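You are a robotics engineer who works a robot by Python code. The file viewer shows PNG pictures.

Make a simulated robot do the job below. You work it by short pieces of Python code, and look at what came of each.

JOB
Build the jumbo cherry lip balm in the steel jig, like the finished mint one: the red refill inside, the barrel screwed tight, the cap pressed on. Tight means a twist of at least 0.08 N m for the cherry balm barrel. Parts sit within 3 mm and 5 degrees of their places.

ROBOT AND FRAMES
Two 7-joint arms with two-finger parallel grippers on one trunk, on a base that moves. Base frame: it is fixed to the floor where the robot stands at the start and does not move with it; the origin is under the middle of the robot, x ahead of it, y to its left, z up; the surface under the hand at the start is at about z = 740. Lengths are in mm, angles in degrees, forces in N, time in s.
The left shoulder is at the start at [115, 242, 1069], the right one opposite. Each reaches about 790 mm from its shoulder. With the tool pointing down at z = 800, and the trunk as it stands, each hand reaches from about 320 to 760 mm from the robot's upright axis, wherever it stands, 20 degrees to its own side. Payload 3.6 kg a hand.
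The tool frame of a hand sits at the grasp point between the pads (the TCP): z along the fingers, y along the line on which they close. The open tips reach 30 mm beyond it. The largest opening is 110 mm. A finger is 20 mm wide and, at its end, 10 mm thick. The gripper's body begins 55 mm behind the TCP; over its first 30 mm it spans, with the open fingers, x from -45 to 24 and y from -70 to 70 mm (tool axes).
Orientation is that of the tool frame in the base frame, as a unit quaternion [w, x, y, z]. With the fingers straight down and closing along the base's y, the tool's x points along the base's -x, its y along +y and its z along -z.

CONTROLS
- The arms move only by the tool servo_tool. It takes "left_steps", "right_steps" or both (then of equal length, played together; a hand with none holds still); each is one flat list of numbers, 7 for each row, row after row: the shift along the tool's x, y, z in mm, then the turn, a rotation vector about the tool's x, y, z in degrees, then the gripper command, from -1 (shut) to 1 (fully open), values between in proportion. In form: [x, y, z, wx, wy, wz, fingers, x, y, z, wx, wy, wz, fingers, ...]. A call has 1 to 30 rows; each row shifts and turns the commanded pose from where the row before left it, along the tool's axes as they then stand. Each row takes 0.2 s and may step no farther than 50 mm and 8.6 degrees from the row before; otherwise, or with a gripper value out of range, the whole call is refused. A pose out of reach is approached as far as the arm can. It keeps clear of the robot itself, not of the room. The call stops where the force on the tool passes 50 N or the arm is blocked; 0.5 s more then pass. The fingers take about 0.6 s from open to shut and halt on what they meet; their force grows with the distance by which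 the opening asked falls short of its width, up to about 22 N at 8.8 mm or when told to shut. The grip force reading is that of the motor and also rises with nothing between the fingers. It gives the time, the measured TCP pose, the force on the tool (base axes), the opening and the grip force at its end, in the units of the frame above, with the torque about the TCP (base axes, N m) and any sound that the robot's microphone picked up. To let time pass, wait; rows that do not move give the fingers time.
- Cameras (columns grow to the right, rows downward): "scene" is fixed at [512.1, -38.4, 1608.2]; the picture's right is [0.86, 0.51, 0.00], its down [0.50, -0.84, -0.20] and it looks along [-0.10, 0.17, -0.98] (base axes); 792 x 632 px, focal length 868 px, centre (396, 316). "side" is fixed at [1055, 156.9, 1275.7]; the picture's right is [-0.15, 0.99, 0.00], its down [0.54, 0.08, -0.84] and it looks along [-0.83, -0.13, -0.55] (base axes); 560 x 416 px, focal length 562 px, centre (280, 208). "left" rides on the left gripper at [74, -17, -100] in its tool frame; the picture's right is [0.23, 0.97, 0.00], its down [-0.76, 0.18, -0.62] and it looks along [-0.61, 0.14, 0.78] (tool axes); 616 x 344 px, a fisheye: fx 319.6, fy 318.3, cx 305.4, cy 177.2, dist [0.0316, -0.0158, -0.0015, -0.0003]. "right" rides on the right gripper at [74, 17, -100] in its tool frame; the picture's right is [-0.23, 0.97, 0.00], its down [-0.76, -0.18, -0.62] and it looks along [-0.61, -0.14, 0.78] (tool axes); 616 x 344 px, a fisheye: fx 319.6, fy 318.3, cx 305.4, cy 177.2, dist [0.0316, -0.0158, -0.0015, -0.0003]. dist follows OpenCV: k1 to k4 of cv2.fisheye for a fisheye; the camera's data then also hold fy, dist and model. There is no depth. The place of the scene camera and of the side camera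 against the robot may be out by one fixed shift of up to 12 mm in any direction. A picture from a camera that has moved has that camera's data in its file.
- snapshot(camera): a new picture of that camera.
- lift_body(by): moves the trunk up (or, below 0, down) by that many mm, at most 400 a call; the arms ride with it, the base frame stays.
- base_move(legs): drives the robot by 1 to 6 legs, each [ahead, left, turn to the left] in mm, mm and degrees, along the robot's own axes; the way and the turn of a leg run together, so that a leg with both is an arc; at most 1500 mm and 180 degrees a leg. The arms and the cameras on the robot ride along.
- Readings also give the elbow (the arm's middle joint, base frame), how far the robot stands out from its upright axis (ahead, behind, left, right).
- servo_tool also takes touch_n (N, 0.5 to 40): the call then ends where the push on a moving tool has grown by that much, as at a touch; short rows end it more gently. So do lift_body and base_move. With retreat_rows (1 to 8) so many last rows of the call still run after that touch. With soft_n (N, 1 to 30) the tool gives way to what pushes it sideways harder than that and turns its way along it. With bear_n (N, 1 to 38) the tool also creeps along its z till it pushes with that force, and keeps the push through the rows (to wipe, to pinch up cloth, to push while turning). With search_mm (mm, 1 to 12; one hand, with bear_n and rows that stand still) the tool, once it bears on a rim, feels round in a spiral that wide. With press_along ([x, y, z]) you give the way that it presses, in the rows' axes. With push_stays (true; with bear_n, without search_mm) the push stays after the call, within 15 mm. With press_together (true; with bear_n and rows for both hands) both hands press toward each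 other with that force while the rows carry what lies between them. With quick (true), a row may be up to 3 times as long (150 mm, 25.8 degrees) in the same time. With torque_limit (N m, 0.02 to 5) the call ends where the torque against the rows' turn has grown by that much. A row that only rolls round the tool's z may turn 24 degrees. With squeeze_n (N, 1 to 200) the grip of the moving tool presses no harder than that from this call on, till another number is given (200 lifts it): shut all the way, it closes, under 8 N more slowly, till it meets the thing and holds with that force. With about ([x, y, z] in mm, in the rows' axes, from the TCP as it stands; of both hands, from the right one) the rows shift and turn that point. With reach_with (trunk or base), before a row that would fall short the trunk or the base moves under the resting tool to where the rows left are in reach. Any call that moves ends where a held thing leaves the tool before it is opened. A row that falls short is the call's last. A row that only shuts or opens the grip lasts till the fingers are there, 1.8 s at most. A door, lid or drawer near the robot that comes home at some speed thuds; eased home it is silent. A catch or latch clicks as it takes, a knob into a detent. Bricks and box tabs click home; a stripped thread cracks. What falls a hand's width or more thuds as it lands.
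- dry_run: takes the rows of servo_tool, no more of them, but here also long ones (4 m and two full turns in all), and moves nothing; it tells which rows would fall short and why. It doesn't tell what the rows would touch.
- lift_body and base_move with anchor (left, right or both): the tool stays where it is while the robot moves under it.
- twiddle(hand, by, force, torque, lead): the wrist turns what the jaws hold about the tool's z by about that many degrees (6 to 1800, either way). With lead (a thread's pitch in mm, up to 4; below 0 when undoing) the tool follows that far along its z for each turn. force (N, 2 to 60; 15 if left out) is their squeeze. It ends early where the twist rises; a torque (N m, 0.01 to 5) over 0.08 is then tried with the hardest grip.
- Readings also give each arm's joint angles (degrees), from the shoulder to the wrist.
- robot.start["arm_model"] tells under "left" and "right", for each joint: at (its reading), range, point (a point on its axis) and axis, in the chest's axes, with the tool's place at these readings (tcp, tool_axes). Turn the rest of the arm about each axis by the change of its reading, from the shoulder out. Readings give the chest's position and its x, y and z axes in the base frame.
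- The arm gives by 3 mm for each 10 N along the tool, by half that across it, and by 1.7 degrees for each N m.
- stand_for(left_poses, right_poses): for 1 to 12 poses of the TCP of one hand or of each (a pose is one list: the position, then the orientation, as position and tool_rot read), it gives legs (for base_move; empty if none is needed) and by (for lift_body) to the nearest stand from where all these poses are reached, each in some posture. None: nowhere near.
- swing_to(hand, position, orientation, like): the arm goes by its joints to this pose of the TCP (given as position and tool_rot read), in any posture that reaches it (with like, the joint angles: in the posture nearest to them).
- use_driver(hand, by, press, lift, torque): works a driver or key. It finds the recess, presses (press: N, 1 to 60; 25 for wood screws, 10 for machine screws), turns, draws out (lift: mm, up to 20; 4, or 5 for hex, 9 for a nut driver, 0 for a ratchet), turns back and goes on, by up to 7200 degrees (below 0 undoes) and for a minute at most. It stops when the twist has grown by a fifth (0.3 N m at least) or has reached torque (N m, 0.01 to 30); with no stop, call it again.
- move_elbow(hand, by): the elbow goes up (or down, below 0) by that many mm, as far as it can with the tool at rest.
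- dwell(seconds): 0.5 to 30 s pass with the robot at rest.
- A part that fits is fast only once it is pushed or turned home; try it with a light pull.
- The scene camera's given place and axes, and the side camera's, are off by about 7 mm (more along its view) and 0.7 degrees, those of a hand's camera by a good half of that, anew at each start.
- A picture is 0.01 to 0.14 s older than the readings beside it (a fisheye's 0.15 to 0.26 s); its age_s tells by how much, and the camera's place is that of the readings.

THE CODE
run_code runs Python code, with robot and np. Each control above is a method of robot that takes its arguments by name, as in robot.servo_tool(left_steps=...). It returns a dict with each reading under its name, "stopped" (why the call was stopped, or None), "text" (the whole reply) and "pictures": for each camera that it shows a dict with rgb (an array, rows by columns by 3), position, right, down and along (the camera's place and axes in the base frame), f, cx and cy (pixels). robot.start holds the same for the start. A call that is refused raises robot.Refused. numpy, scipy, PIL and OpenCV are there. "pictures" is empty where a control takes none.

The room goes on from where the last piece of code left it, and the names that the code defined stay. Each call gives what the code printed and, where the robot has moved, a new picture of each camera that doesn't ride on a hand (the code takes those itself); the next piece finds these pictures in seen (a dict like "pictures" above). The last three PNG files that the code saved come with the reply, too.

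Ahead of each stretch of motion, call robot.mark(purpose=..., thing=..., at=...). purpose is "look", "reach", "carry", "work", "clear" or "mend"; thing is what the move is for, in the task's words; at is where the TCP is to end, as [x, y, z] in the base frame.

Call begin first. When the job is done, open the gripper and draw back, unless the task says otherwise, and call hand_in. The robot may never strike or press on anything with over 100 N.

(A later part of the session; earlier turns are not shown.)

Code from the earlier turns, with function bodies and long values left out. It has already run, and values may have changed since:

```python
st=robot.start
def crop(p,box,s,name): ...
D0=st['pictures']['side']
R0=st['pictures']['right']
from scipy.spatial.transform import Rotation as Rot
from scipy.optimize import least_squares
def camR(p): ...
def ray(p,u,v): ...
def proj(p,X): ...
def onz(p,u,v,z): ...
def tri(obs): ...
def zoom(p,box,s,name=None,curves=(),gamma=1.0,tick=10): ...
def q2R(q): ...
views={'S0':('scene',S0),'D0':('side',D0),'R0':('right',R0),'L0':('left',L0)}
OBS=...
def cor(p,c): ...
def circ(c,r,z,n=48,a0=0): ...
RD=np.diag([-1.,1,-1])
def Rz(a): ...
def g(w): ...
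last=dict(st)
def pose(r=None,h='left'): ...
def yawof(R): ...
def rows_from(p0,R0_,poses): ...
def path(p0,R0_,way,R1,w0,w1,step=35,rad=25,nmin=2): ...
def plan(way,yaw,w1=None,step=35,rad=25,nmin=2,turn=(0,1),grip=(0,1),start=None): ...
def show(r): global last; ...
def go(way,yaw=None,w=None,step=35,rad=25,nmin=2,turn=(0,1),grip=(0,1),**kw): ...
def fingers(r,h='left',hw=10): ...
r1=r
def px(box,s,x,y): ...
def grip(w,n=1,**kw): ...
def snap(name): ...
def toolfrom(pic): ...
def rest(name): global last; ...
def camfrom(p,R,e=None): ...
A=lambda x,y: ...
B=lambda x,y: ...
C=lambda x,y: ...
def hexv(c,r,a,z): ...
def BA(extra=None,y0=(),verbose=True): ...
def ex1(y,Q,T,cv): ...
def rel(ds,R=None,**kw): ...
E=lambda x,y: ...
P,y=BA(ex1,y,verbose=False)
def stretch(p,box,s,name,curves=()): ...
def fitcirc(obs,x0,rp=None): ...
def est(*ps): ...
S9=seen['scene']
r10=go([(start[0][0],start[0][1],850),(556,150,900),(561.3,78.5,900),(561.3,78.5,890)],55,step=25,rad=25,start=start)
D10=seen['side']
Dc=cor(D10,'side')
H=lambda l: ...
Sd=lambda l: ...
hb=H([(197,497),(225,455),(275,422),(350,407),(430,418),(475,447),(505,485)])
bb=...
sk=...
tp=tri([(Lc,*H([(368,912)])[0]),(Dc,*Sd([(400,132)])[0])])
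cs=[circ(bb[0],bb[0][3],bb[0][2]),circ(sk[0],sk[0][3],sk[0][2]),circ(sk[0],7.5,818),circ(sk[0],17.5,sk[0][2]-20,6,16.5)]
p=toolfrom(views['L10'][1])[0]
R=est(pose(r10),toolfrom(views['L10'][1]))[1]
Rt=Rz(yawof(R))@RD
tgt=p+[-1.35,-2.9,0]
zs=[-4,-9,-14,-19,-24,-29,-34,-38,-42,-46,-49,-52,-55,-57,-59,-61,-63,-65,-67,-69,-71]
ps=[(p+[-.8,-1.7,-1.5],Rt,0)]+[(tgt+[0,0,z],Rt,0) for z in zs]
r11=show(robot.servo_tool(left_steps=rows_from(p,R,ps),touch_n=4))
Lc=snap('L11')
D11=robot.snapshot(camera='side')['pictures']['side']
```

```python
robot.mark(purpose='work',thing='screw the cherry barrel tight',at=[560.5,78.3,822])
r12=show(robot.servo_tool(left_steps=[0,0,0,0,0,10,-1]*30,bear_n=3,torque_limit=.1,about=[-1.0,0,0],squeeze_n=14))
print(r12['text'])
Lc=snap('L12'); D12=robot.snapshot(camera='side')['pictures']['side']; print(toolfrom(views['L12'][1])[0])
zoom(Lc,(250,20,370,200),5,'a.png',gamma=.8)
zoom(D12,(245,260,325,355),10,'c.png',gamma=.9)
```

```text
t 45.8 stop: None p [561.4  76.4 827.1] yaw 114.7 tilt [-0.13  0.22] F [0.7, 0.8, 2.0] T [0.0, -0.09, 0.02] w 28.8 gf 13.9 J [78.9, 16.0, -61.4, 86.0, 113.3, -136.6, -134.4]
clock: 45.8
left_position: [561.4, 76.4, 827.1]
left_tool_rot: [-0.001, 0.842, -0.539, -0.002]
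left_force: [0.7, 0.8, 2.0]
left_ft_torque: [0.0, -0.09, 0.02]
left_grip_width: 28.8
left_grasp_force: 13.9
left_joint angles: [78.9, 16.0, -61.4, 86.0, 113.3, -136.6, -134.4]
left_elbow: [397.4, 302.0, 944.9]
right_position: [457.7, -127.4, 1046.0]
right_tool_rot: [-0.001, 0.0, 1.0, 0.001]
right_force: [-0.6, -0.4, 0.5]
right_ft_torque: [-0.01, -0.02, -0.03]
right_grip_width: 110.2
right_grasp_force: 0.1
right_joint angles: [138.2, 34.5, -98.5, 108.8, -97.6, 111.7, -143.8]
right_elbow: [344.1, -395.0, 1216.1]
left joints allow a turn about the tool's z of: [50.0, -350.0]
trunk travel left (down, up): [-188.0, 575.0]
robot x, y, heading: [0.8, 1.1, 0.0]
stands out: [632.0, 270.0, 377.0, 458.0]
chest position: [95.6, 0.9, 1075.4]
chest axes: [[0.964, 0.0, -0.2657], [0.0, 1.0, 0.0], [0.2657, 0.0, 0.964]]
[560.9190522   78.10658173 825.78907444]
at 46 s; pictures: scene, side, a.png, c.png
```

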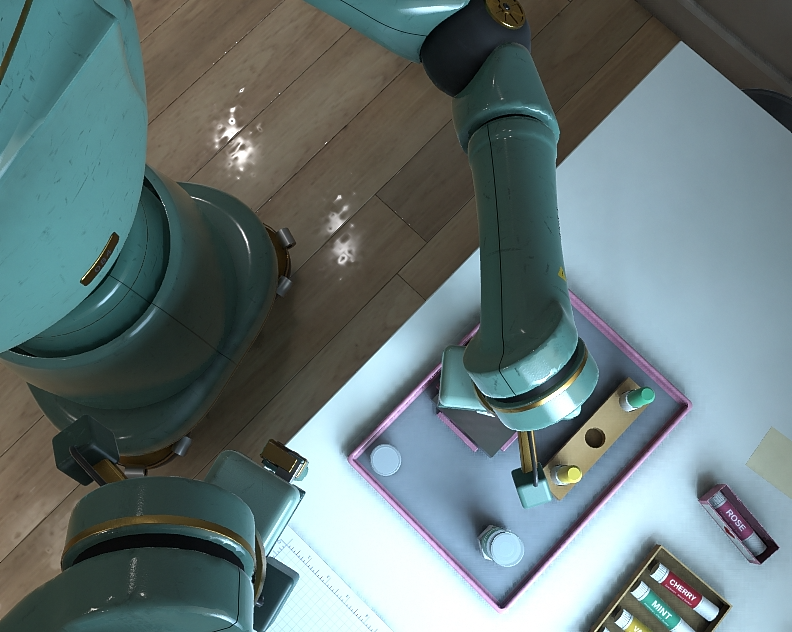

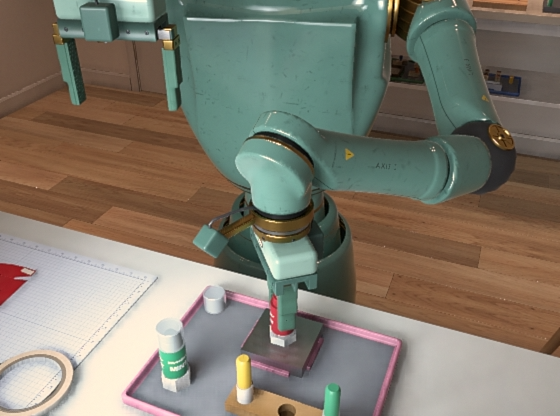

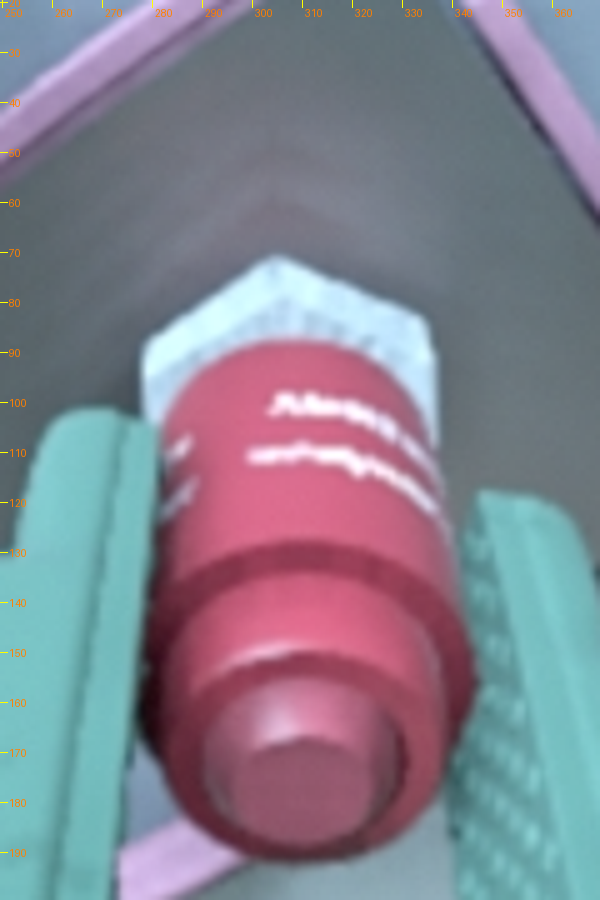

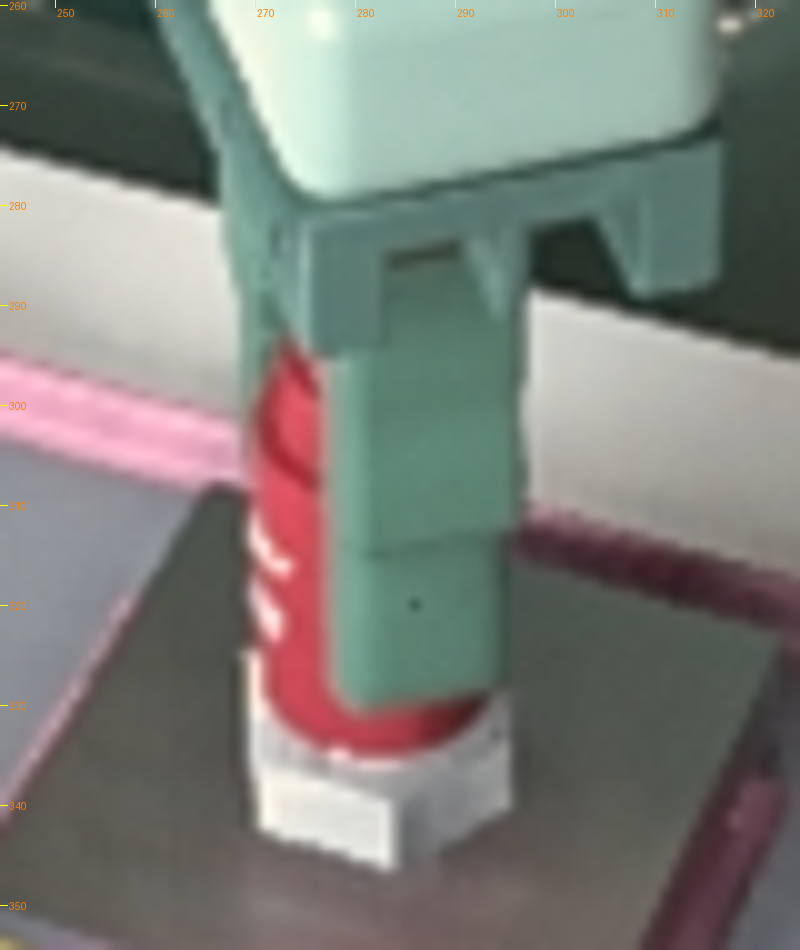

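```python
def rewind(deg,dx=0,dy=0):
    n=int(np.ceil(deg/23)); w=g(39)
    show(robot.servo_tool(left_steps=[0,0,0,0,0,0,w]+[dx,dy,0,0,0,-deg/n,w]+[0,0,0,0,0,-deg/n,w]*(n-1)))
    return grip(0,squeeze_n=14)
rewind(300,-.9)
r13=show(robot.servo_tool(left_steps=[0,0,0,0,0,10,-1]*30,bear_n=3,torque_limit=.1))
print([l for l in r13['text'].split('\n') if not l.startswith(('right','chest','left_'))])
Lc=snap('L13'); D13=robot.snapshot(camera='side')['pictures']['side']; print(toolfrom(views['L13'][1])[0])
zoom(Lc,(250,20,370,200),5,'a.png',gamma=.8)
zoom(D13,(245,260,325,355),10,'c.png',gamma=.9)
```

```text
t 49.5 stop: None p [560.1  77.6 823.9] yaw 55.3 tilt [-0.31  0.1 ] F [0.6, -0.2, -0.2] T [0.01, -0.04, 0.02] w 39.2 gf 0.1 J [109.2, 19.6, -105.6, 86.0, 121.8, -90.9, 147.5]
t 50.2 stop: None p [560.8  77.1 825.6] yaw 55.3 tilt [-0.31  0.1 ] F [-0.4, 0.8, 1.0] T [0.02, 0.0, -0.01] w 28.6 gf 12.8 J [109.1, 19.4, -105.5, 85.7, 122.1, -91.1, 147.5]
t 56.7 stop: None p [561.2  78.  824. ] yaw 115.1 tilt [-0.04  0.16] F [0.9, 1.5, 1.5] T [0.0, -0.07, 0.02] w 28.6 gf 12.6 J [80.5, 17.1, -64.3, 86.1, 112.8, -132.5, -136.1]
['clock: 56.7', "left joints allow a turn about the tool's z of: [50.0, -350.0]", 'trunk travel left (down, up): [-188.0, 575.0]', 'robot x, y, heading: [0.8, 1.1, 0.0]', 'stands out: [632.0, 270.0, 382.0, 458.0]']
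[561.87041179  78.37917734 824.08034292]
at 57 s; pictures: scene, side, a.png, c.png
```

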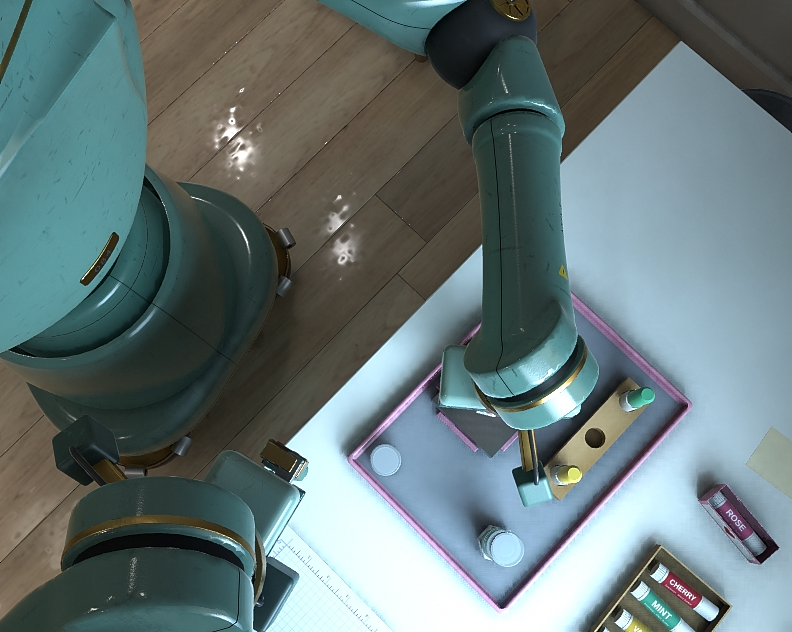

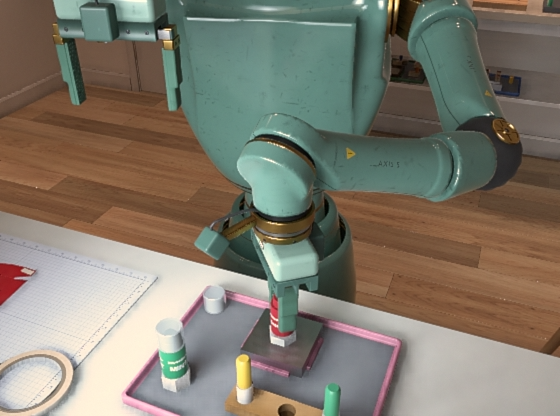

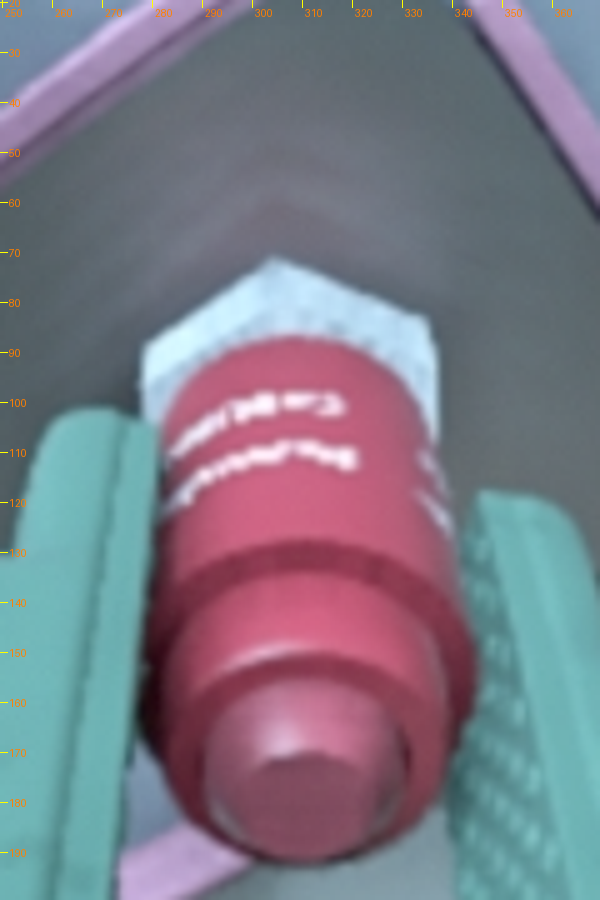

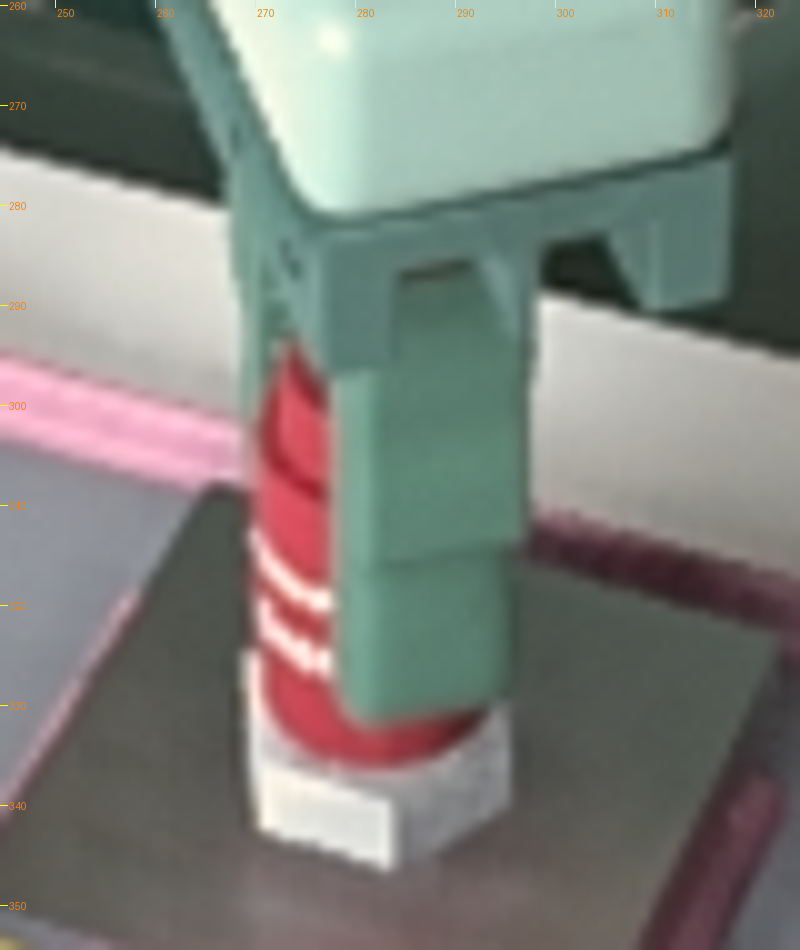

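```python
Dc=cor(D13,'side'); c=(561.2,78.3)
for z in range(769,779): print(z,proj(Dc,circ(c,14.5,z))[:,1].max().round(2),proj(Dc,hexv(c,17.5,15,z))[0].round(2))
for nm,D in(('11',D11),('12',D12),('13',D13)):
    a=np.asarray(D['rgb']).astype(float)[330:343,280:283].mean(1); print(nm,a[:,1].round(0))
m=P['mint']; a=np.asarray(D0['rgb']).astype(float)[374:394,170:174].mean(1); print(a[:,1].round(0))
```

```text
769 339.77 [284.01 341.53]
770 339.18 [284.01 340.94]
771 338.59 [284.01 340.35]
772 338.01 [284.   339.76]
773 337.42 [284.   339.17]
774 336.82 [284.   338.58]
775 336.23 [284.   337.99]
776 335.64 [284.  337.4]
777 335.05 [284.  336.8]
778 334.45 [284.   336.21]
11 [ 56.  58.  57.  55. 110. 219. 204. 171. 176. 205. 220. 211. 214.]
12 [119.  92.  66.  59.  59. 107. 185. 167. 166. 199. 222. 217. 220.]
13 [142. 130. 105.  72.  59.  60.  91. 143. 152. 194. 223. 218. 220.]
[184. 183. 180. 172. 175. 227. 246. 244. 240. 238. 235. 230. 225. 224.
 223. 223. 213. 174. 154. 156.]
at 57 s; pictures: none, as the robot has not moved
```

```python
rewind(312)
rows=[]
for a in [12]*12+[10]*6+[8]*12: rows+=[0,0,0,0,0,a,-1]
r14=show(robot.servo_tool(left_steps=rows,bear_n=3,torque_limit=.1))
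if r14['stopped'] is None:
    r14=show(robot.servo_tool(left_steps=[0,0,0,0,0,4,-1]*12,bear_n=3,torque_limit=.1))
print([l for l in r14['text'].split('\n') if not l.startswith(('right','chest','left_'))])
Lc=snap('L14'); D14=robot.snapshot(camera='side')['pictures']['side']; print(toolfrom(views['L14'][1])[0])
print(np.asarray(D14['rgb']).astype(float)[330:343,280:283].mean(1)[:,1].round(0))
zoom(Lc,(250,20,370,210),5,'a.png',gamma=.8)
zoom(D14,(245,260,325,355),10,'c.png',gamma=.9)
```

```text
t 60.2 stop: None p [560.7  77.4 822.3] yaw 67.6 tilt [-0.16  0.03] F [0.2, -0.3, -0.1] T [-0.01, -0.01, 0.01] w 38.8 gf 0.1 J [112.7, 18.5, -110.9, 86.0, 123.7, -85.7, 157.3]
t 60.9 stop: None p [560.2  77.5 822.7] yaw 67.3 tilt [-0.22  0.13] F [0.9, 1.2, 0.5] T [0.05, -0.04, 0.02] w 29.7 gf 12.4 J [112.7, 18.5, -110.8, 86.0, 123.8, -85.9, 157.1]
t 67.5 stop: None p [560.9  77.6 821.8] yaw 127.3 tilt [-0.31  0.15] F [-0.8, 0.0, 1.1] T [0.01, 0.06, 0.03] w 29.8 gf 12.2 J [83.0, 18.1, -68.2, 85.8, 113.1, -128.0, -125.8]
t 70.3 stop: None p [561.   77.7 821.4] yaw 79.1 tilt [-0.48  0.05] F [-0.5, 0.3, 4.4] T [0.01, -0.01, 0.04] w 29.8 gf 12.5 J [78.9, 16.2, -61.9, 85.5, 112.8, -135.2, -171.3]
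['clock: 70.3', "left joints allow a turn about the tool's z of: [10.0, -360.0]", 'trunk travel left (down, up): [-188.0, 575.0]', 'robot x, y, heading: [0.8, 1.1, 0.0]', 'stands out: [622.0, 270.0, 378.0, 459.0]']
[561.48892221  78.65215388 819.84966014]
[138. 136. 130. 120.  96.  70.  58.  81. 151. 196. 230. 225. 217.]
at 70 s; pictures: scene, side, a.png, c.png
```

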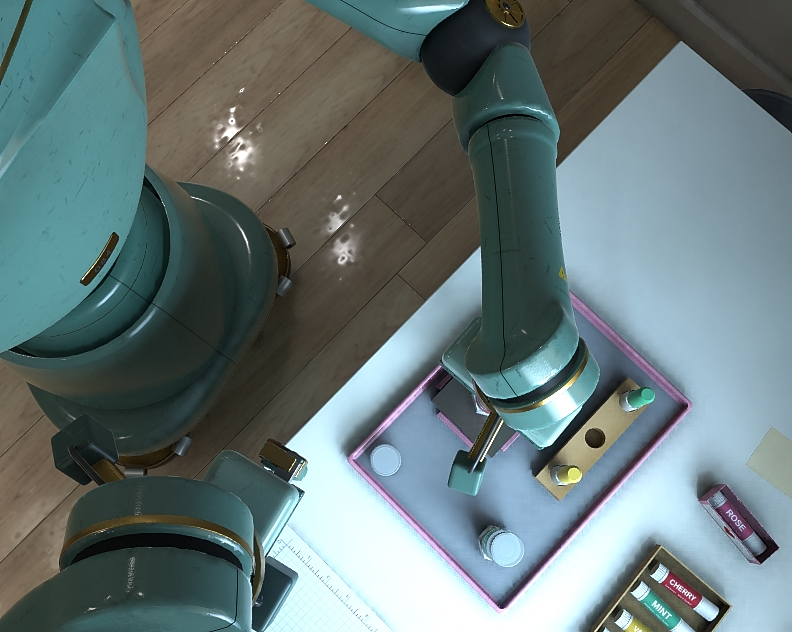

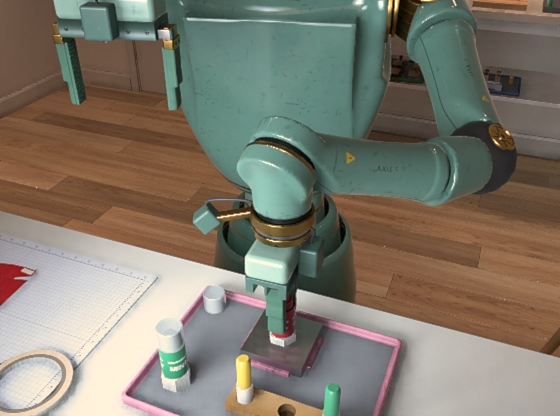

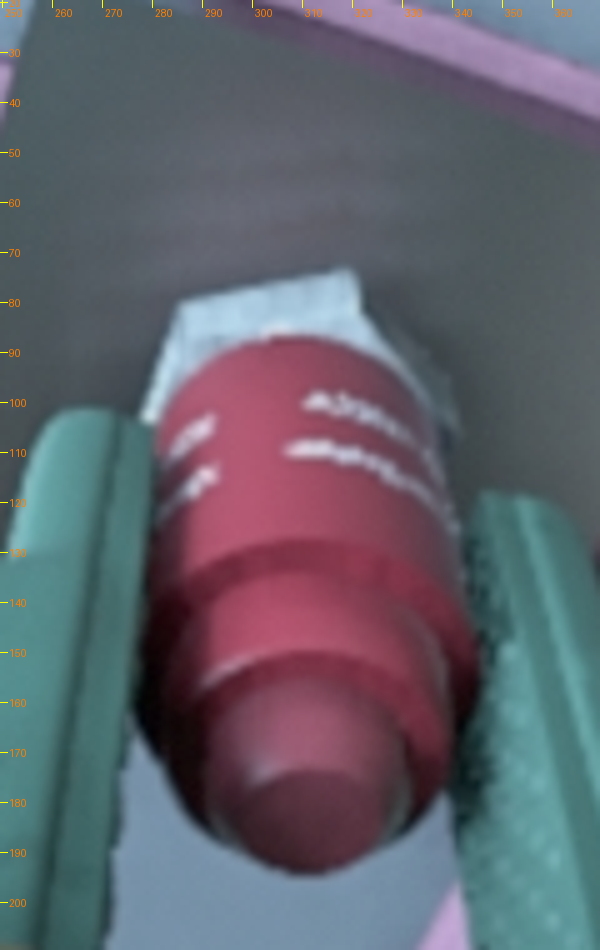

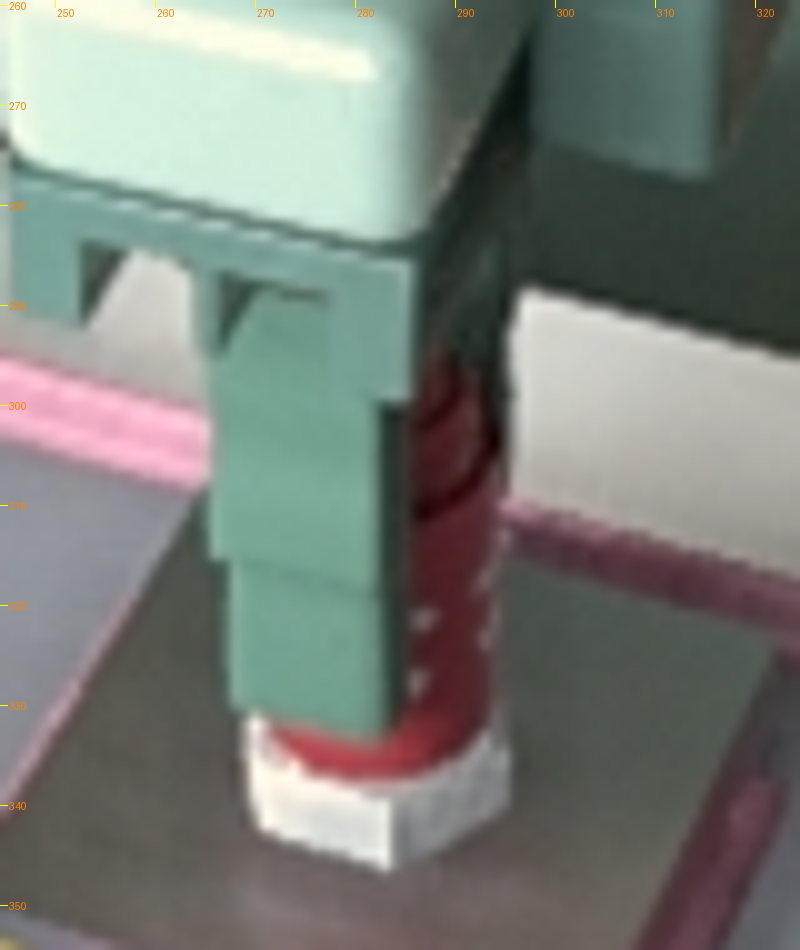

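```python
rewind(180)
r15=show(robot.servo_tool(left_steps=[0,0,0,0,0,3,-1]*30,bear_n=3,torque_limit=.12))
print([l for l in r15['text'].split('\n') if not l.startswith(('right','chest','left_'))])
Lc=snap('L15'); D15=robot.snapshot(camera='side')['pictures']['side']; print(toolfrom(views['L15'][1])[0])
print(np.asarray(D15['rgb']).astype(float)[330:343,280:283].mean(1)[:,1].round(0))
zoom(Lc,(250,20,370,210),5,'a.png',gamma=.8)
zoom(D15,(245,260,325,355),10,'c.png',gamma=.9)
```

```text
t 73.6 stop: None p [560.6  78.8 819.6] yaw -100.7 tilt [0.09 0.07] F [0.1, 0.4, 0.1] T [0.0, 0.0, 0.01] w 39.8 gf 0.0 J [96.1, 21.1, -87.5, 86.4, 115.5, -107.5, -1.0]
t 74.5 stop: None p [560.2  77.2 819.5] yaw -100.7 tilt [0.02 0.16] F [1.4, 2.0, 1.1] T [0.0, -0.05, -0.01] w 29.7 gf 13.6 J [96.1, 21.1, -87.5, 86.5, 115.6, -107.7, -1.0]
t 81.0 stop: None p [560.4  76.9 819. ] yaw 169.2 tilt [ 0.1  -0.12] F [2.6, 0.0, 1.9] T [0.01, -0.18, -0.01] w 29.7 gf 13.5 J [87.6, 20.0, -75.3, 86.6, 113.2, -119.6, -86.8]
['clock: 81.0', "left joints allow a turn about the tool's z of: [90.0, -300.0]", 'trunk travel left (down, up): [-188.0, 575.0]', 'robot x, y, heading: [0.8, 1.1, 0.0]', 'stands out: [662.0, 270.0, 392.0, 459.0]']
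[560.66818261  78.56140401 818.4606147 ]
[ 78.  58.  59.  57.  56.  58.  56.  92. 187. 231. 235. 223. 217.]
at 81 s; pictures: scene, side, a.png, c.png
```

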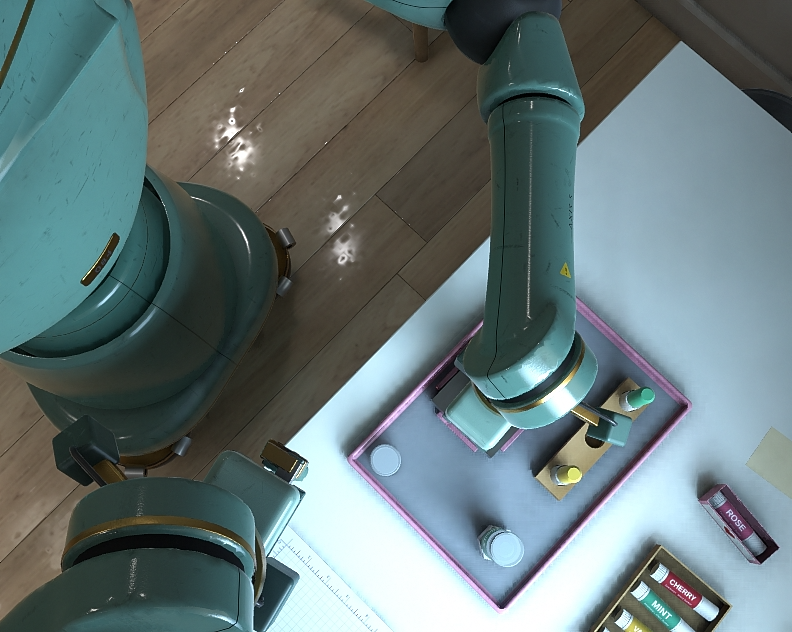

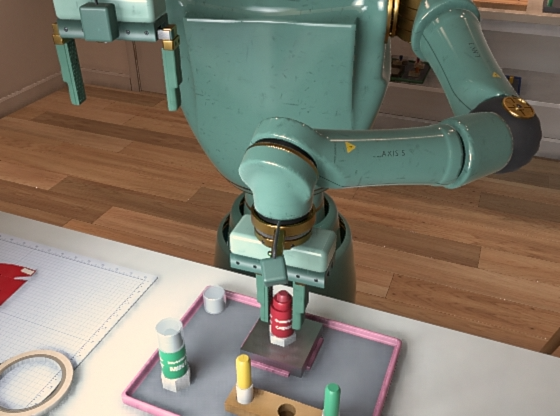

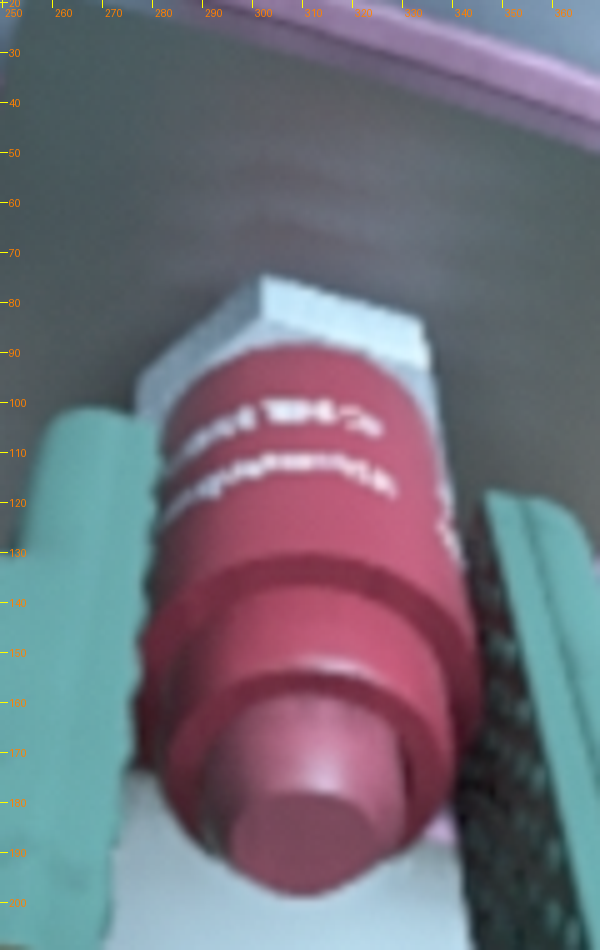

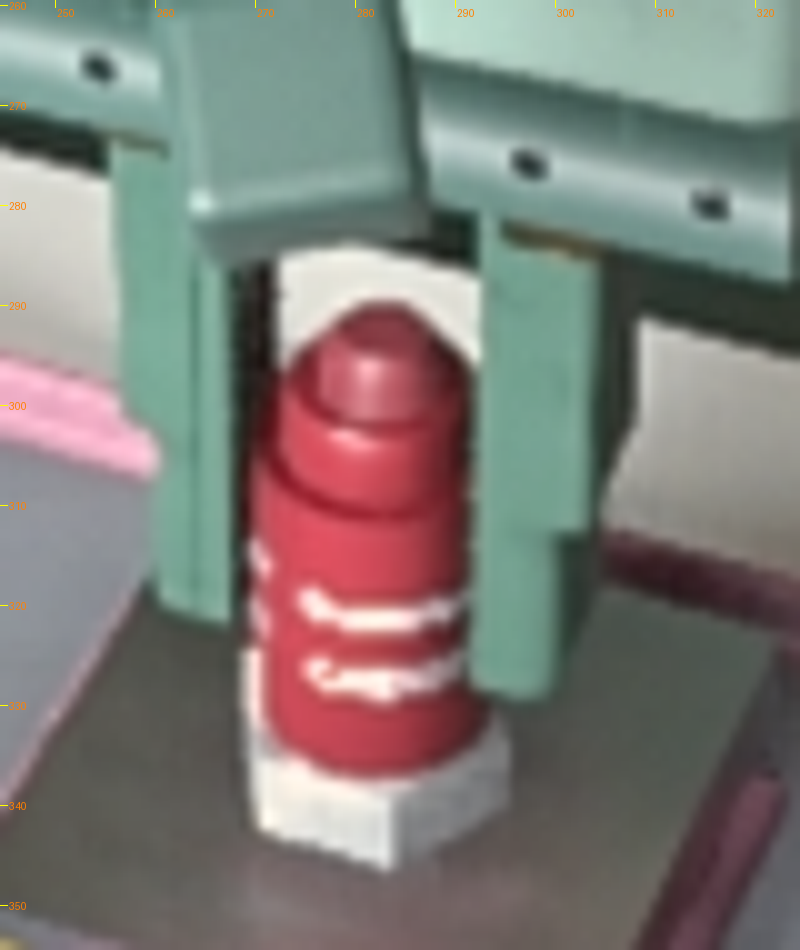

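```python
R=pose()[1]; d=R.T@np.array([.5,.1,0])
r16=show(robot.servo_tool(left_steps=[float(d[0]),float(d[1]),0,0,0,3,-1]+[0,0,0,0,0,3,-1]*27,bear_n=3,torque_limit=.12))
print([l for l in r16['text'].split('\n') if not l.startswith(('right','chest','left_'))])
Lc=snap('L16'); D16=robot.snapshot(camera='side')['pictures']['side']; print(toolfrom(views['L16'][1])[0])
print(np.asarray(D16['rgb']).astype(float)[330:343,280:283].mean(1)[:,1].round(0))
zoom(Lc,(250,20,370,210),5,'a.png',gamma=.8)
zoom(D16,(245,260,325,355),10,'c.png',gamma=.9)
```

```text
t 85.0 stop: stopped in row 14 (left hand): the torque grew by the amount asked; the commanded pose is now the measured one p [562.   78.1 818. ] yaw 131.0 tilt [-0.34 -0.47] F [-0.8, 0.1, 2.6] T [0.02, 0.05, 0.0] w 29.7 gf 13.6 J [84.0, 19.0, -70.0, 86.2, 112.7, -124.6, -123.8]
['clock: 85.0', "left joints allow a turn about the tool's z of: [60.0, -330.0]", 'trunk travel left (down, up): [-187.0, 576.0]', 'robot x, y, heading: [0.8, 1.1, 0.0]', 'stands out: [649.0, 270.0, 390.0, 458.0]', 'stopped in row 14 (left hand): the torque grew by the amount asked; the commanded pose is now the measured one']
[560.05422437  77.63025784 819.3072314 ]
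[106.  67.  61.  56.  56.  56.  56.  66. 126. 212. 234. 224. 218.]
at 85 s; pictures: scene, side, a.png, c.png
```

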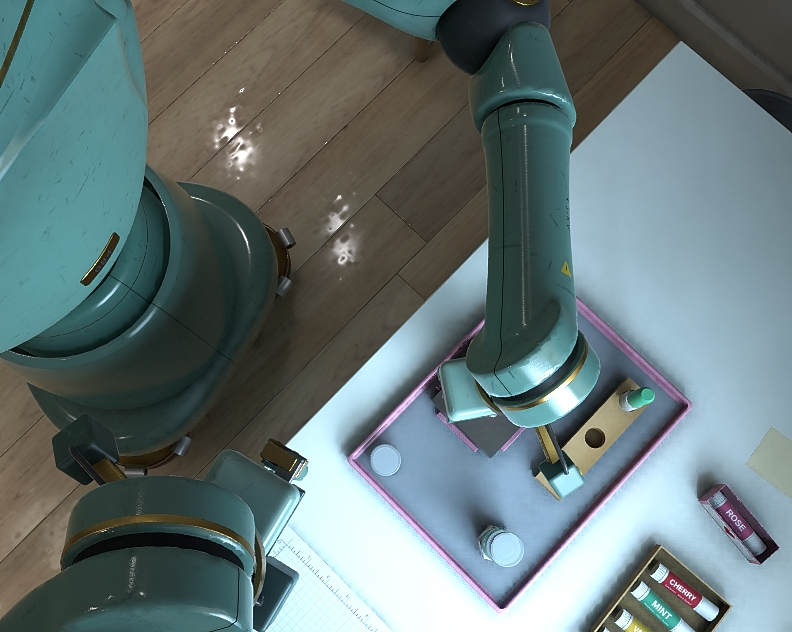

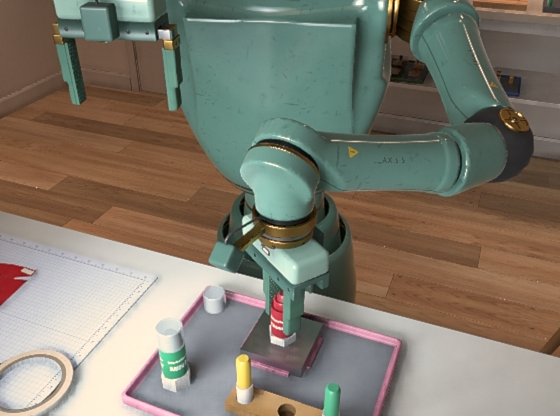

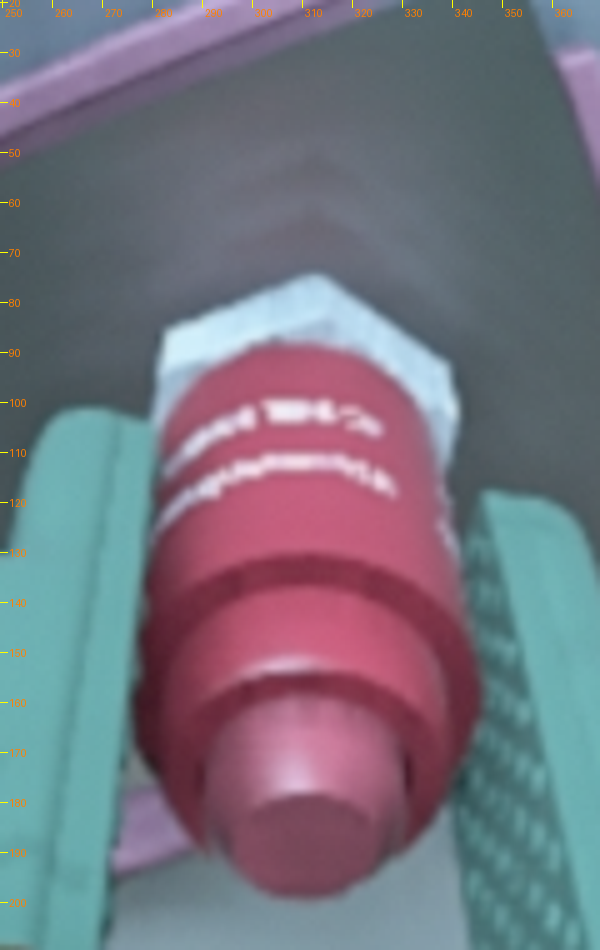

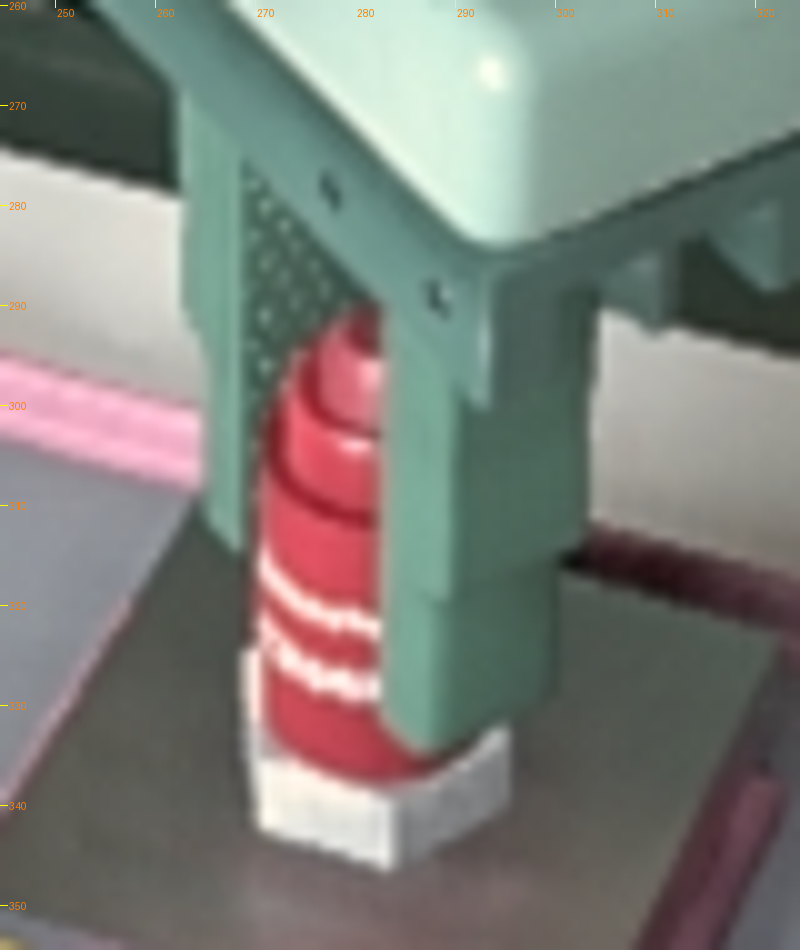

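```python
r17=show(robot.servo_tool(left_steps=[0,0,0,0,0,.4,-1]*15,torque_limit=.13))
print([l for l in r17['text'].split('\n') if not l.startswith(('right','chest','left_'))])
Lc=snap('L17'); print(toolfrom(views['L17'][1])[0],yawof(toolfrom(views['L16'][1])[1]),yawof(toolfrom(views['L17'][1])[1]))
zoom(Lc,(250,20,370,210),5,'a.png',gamma=.8)
Rn=robot.snapshot(camera='right')['pictures']['right']
zoom(cor(Rn,'right'),(150,20,470,200),4.5,'b.png',fingers(r17,'right',9.5)+[circ(P['cap'],14.7,770.1),circ(P['cap'],14.7,744)],gamma=1.)
```

```text
t 86.5 stop: stopped in row 5 (left hand): the torque grew by the amount asked; the commanded pose is now the measured one p [562.5  77.8 818.1] yaw 129.8 tilt [-0.66 -0.32] F [-2.1, 0.2, -0.2] T [0.03, 0.12, 0.1] w 29.7 gf 13.6 J [84.3, 18.7, -70.1, 85.5, 113.3, -125.1, -124.9]
['clock: 86.5', "left joints allow a turn about the tool's z of: [50.0, -340.0]", 'trunk travel left (down, up): [-187.0, 576.0]', 'robot x, y, heading: [0.8, 1.1, 0.0]', 'stands out: [649.0, 270.0, 388.0, 458.0]', 'stopped in row 5 (left hand): the torque grew by the amount asked; the commanded pose is now the measured one']
[562.68589502  77.91093193 818.37218185] 131.01101270414884 129.7418519041116
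at 86 s; pictures: scene, side, a.png, b.png
```

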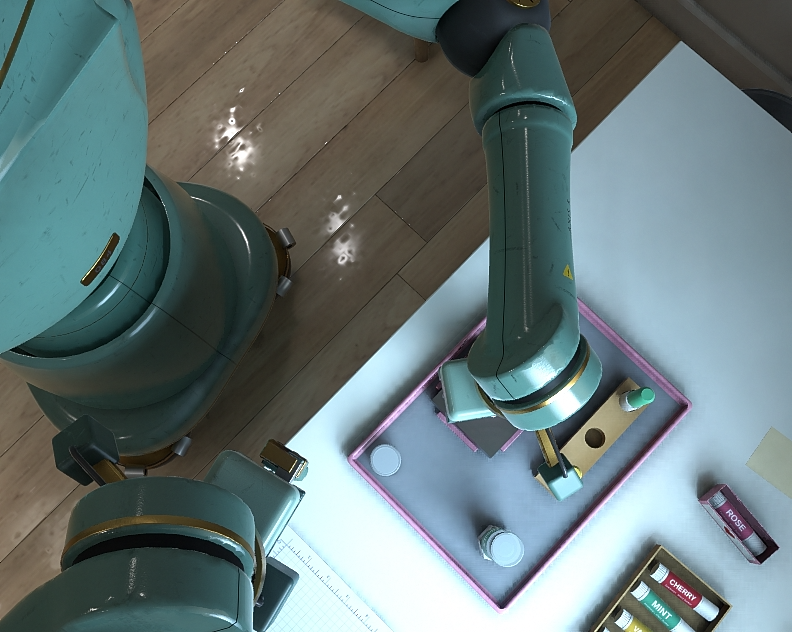

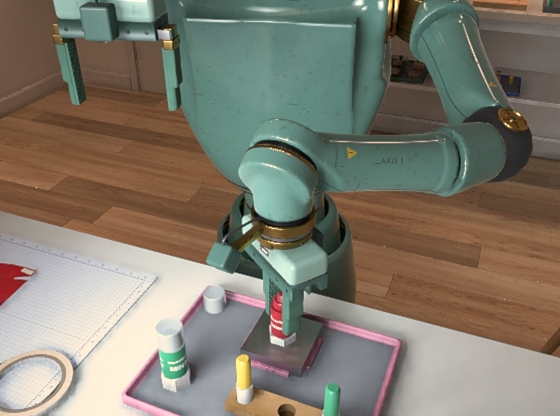

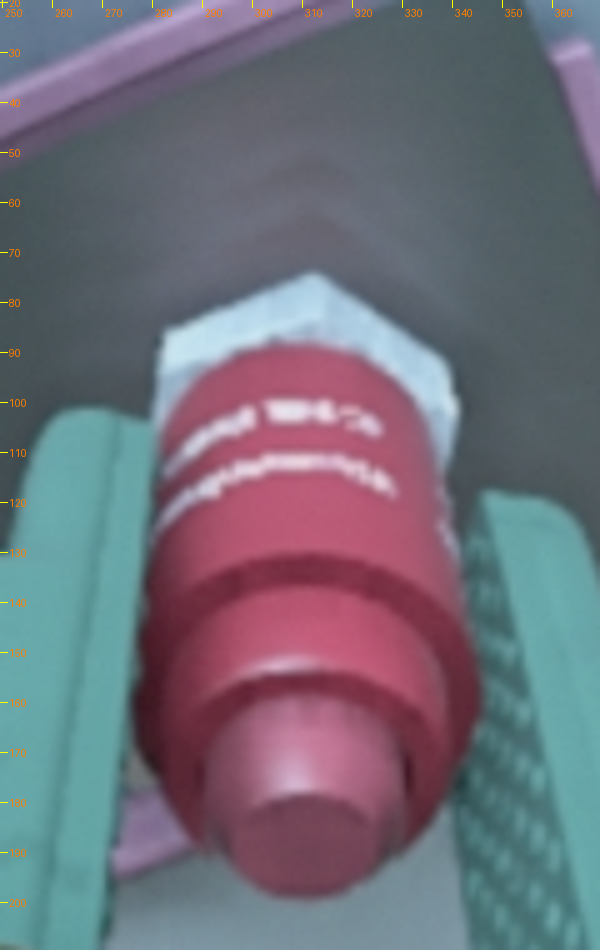

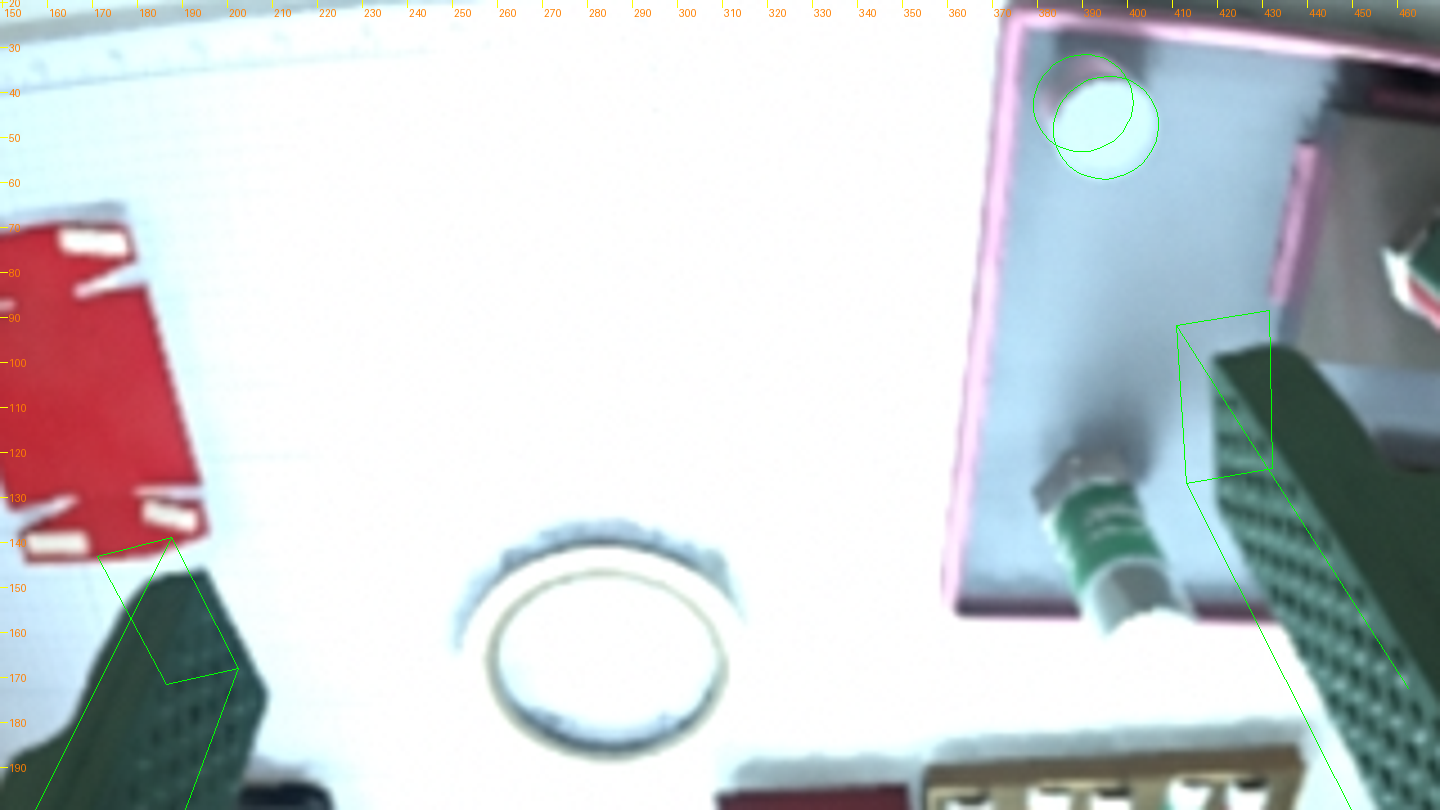

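```python
# right camera mount from its fingertips
CTr=np.array([74,17.2,-100.]); CRr=Rot.from_matrix(np.array([[-.2272,.9738,0],[-.7616,-.1777,-.6232],[-.6069,-.1416,.7821]])).as_matrix()
def camfromR(p,R,e):
    q=dict(R0); q['position']=p+R@CTr; q['right'],q['down'],q['along']=CRr@R.T; return cor(q,e)
def toolfromR(pic):
    R=Rot.from_matrix(camR(pic).T@CRr).as_matrix(); return pic['position']-R@CTr,R
FR=[((1,1),(419.1,98.8)),((-1,1),(420.4,131.3)),((1,-1),(195.3,145.9)),((-1,-1),(209.3,173.3))]
pr,Rr=est(pose(st,'right'),pose(r1,'right'),toolfromR(R0))
def f(x):
    e=x[:6]; c0=camfromR(np.zeros(3),np.eye(3),e); r=[]
    for (sx,sy),uv in FR: r+=list((proj(c0,[sx*9.3,sy*55.1,30])[0]-uv)/.8)
    c=camfromR(pr+x[6:9],Rot.from_rotvec(np.radians(x[9:])).as_matrix()@Rr,e)
    for n in OBS:
        if 'R0' in OBS[n]: r+=list((proj(c,P[n])[0]-OBS[n]['R0'])/.6)
    return r+list(e[:3]/2.5)+list(e[3:]/.3)+list(x[6:9]/1.5)+list(x[9:]/.15)
s=least_squares(f,np.zeros(12)); ER=s.x[:6]; print(s.x.round(2),2*s.cost)
def poses_n(start,way,yawdelta,w0,w1,n,rad=30,gr=(0,1),tr=(0,1)):
    dense,s=path(start[0],None,way,None,0,0,rad=rad); t=np.arange(1,n+1)/n; e=.35*t+.65*(1-np.cos(np.pi*t))/2; y0=yawof(start[1])
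    return [(np.array([np.interp(k*s[-1],s,dense[:,j]) for j in range(3)]),Rz(y0+yawdelta*np.clip((k-tr[0])/(tr[1]-tr[0]),0,1))@RD,w0+(w1-w0)*np.clip((k-gr[0])/(gr[1]-gr[0]),0,1)) for k in e]
sl=est(pose(r17),toolfrom(views['L17'][1])); sr=est(pose(r17,'right'),pose(r16,'right'),pose(r15,'right'),toolfromR(Rn))
lr=rows_from(*sl,poses_n(sl,[(562,78,885),(520,270,950)],0,46,46,12))
rr=rows_from(*sr,poses_n(sr,[(505.4,-23.1,860),(505.4,-23.1,815)],0,110,46,12,gr=(0,.8)))
print(robot.dry_run(left_steps=lr,right_steps=rr)['text'])
robot.mark(purpose='clear',thing='cherry barrel',at=[562,78,885])
grip(46,2)
robot.mark(purpose='reach',thing='cap',at=[505.4,-23.1,786])
def showR(r):
    global last
    last=r; p,R=pose(r,'right')
    print('t',r.get('clock'),'stop:',r['stopped'],'p',p,'yaw %.1f'%yawof(R),'tilt',np.degrees(R[:2,2]).round(2),'F',r['right_force'],r.get('right_mean force'),'T',r['right_ft_torque'],'w',r['right_grip_width'],'gf',r['right_grasp_force'],'J',r['right_joint angles'])
    print([l for l in r['text'].split('\n') if not l.startswith(('right','chest','left','trunk','robot','stands','clock'))])
    return r
r18=showR(robot.servo_tool(left_steps=lr,right_steps=rr))
```

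```text
[-0.99 -2.79 -2.26  0.11 -0.15 -0.35  1.63  3.38 -0.5   0.08 -0.07  0.02] 18.497608603327343
every row is in reach
t 87.2 stop: None p [562.5  78.2 818.1] yaw 129.8 tilt [-0.66 -0.32] F [0.3, -0.1, -0.3] T [0.04, -0.01, 0.0] w 45.7 gf 0.0 J [84.2, 18.8, -70.1, 85.6, 113.3, -125.2, -124.9]
t 90.8 stop: None p [505.8 -24.2 815.6] yaw -0.0 tilt [0. 0.] F [0.4, -0.1, 0.5] None T [0.0, 0.02, 0.01] w 46.0 gf 0.1 J [110.2, 14.1, -107.2, 94.4, -112.2, 87.8, -126.5]
[]
at 91 s; pictures: scene, side
```

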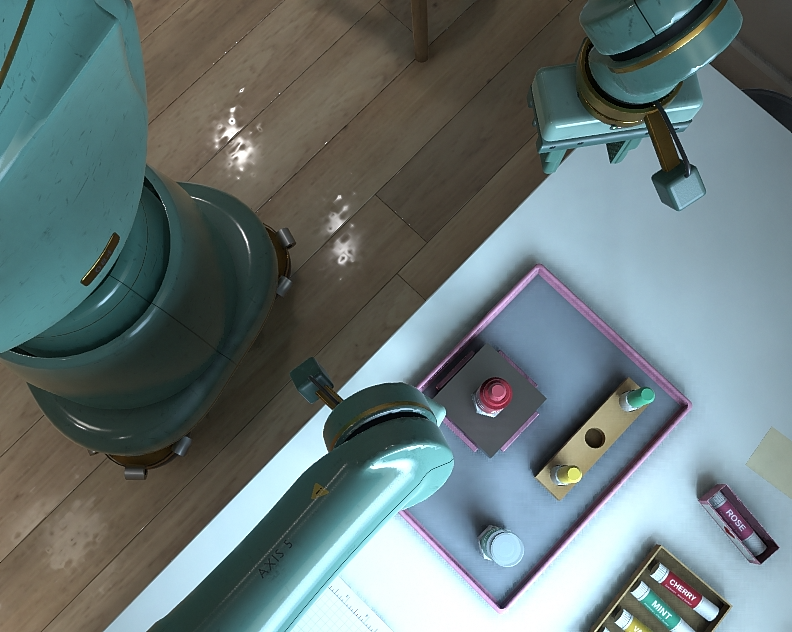

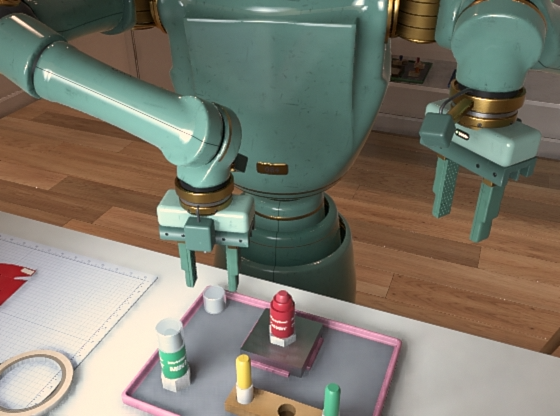

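```python
S18=seen['scene']; D18=seen['side']
R18=robot.snapshot(camera='right')['pictures']['right']; t18=est(toolfromR(R18),pose(r18,'right')); print(t18[0])
Rc=camfromR(*t18,ER); Rc['rgb']=R18['rgb']
zoom(Rc,(220,30,420,190),6,'a.png',[circ(P['cap'],14.7,770.1),circ(P['cap'],14.7,744)],gamma=1.2)
zoom(Rc,(0,0,616,344),2.4,'b.png',[P[k][None] for k in P],tick=50)
zoom(cor(D18,'side'),(145,240,325,400),6,'c.png',fingers(r18,'right',9.5))
```

```text
[505.14971747 -24.54355022 815.97899877]
at 91 s; pictures: a.png, b.png, c.png
```

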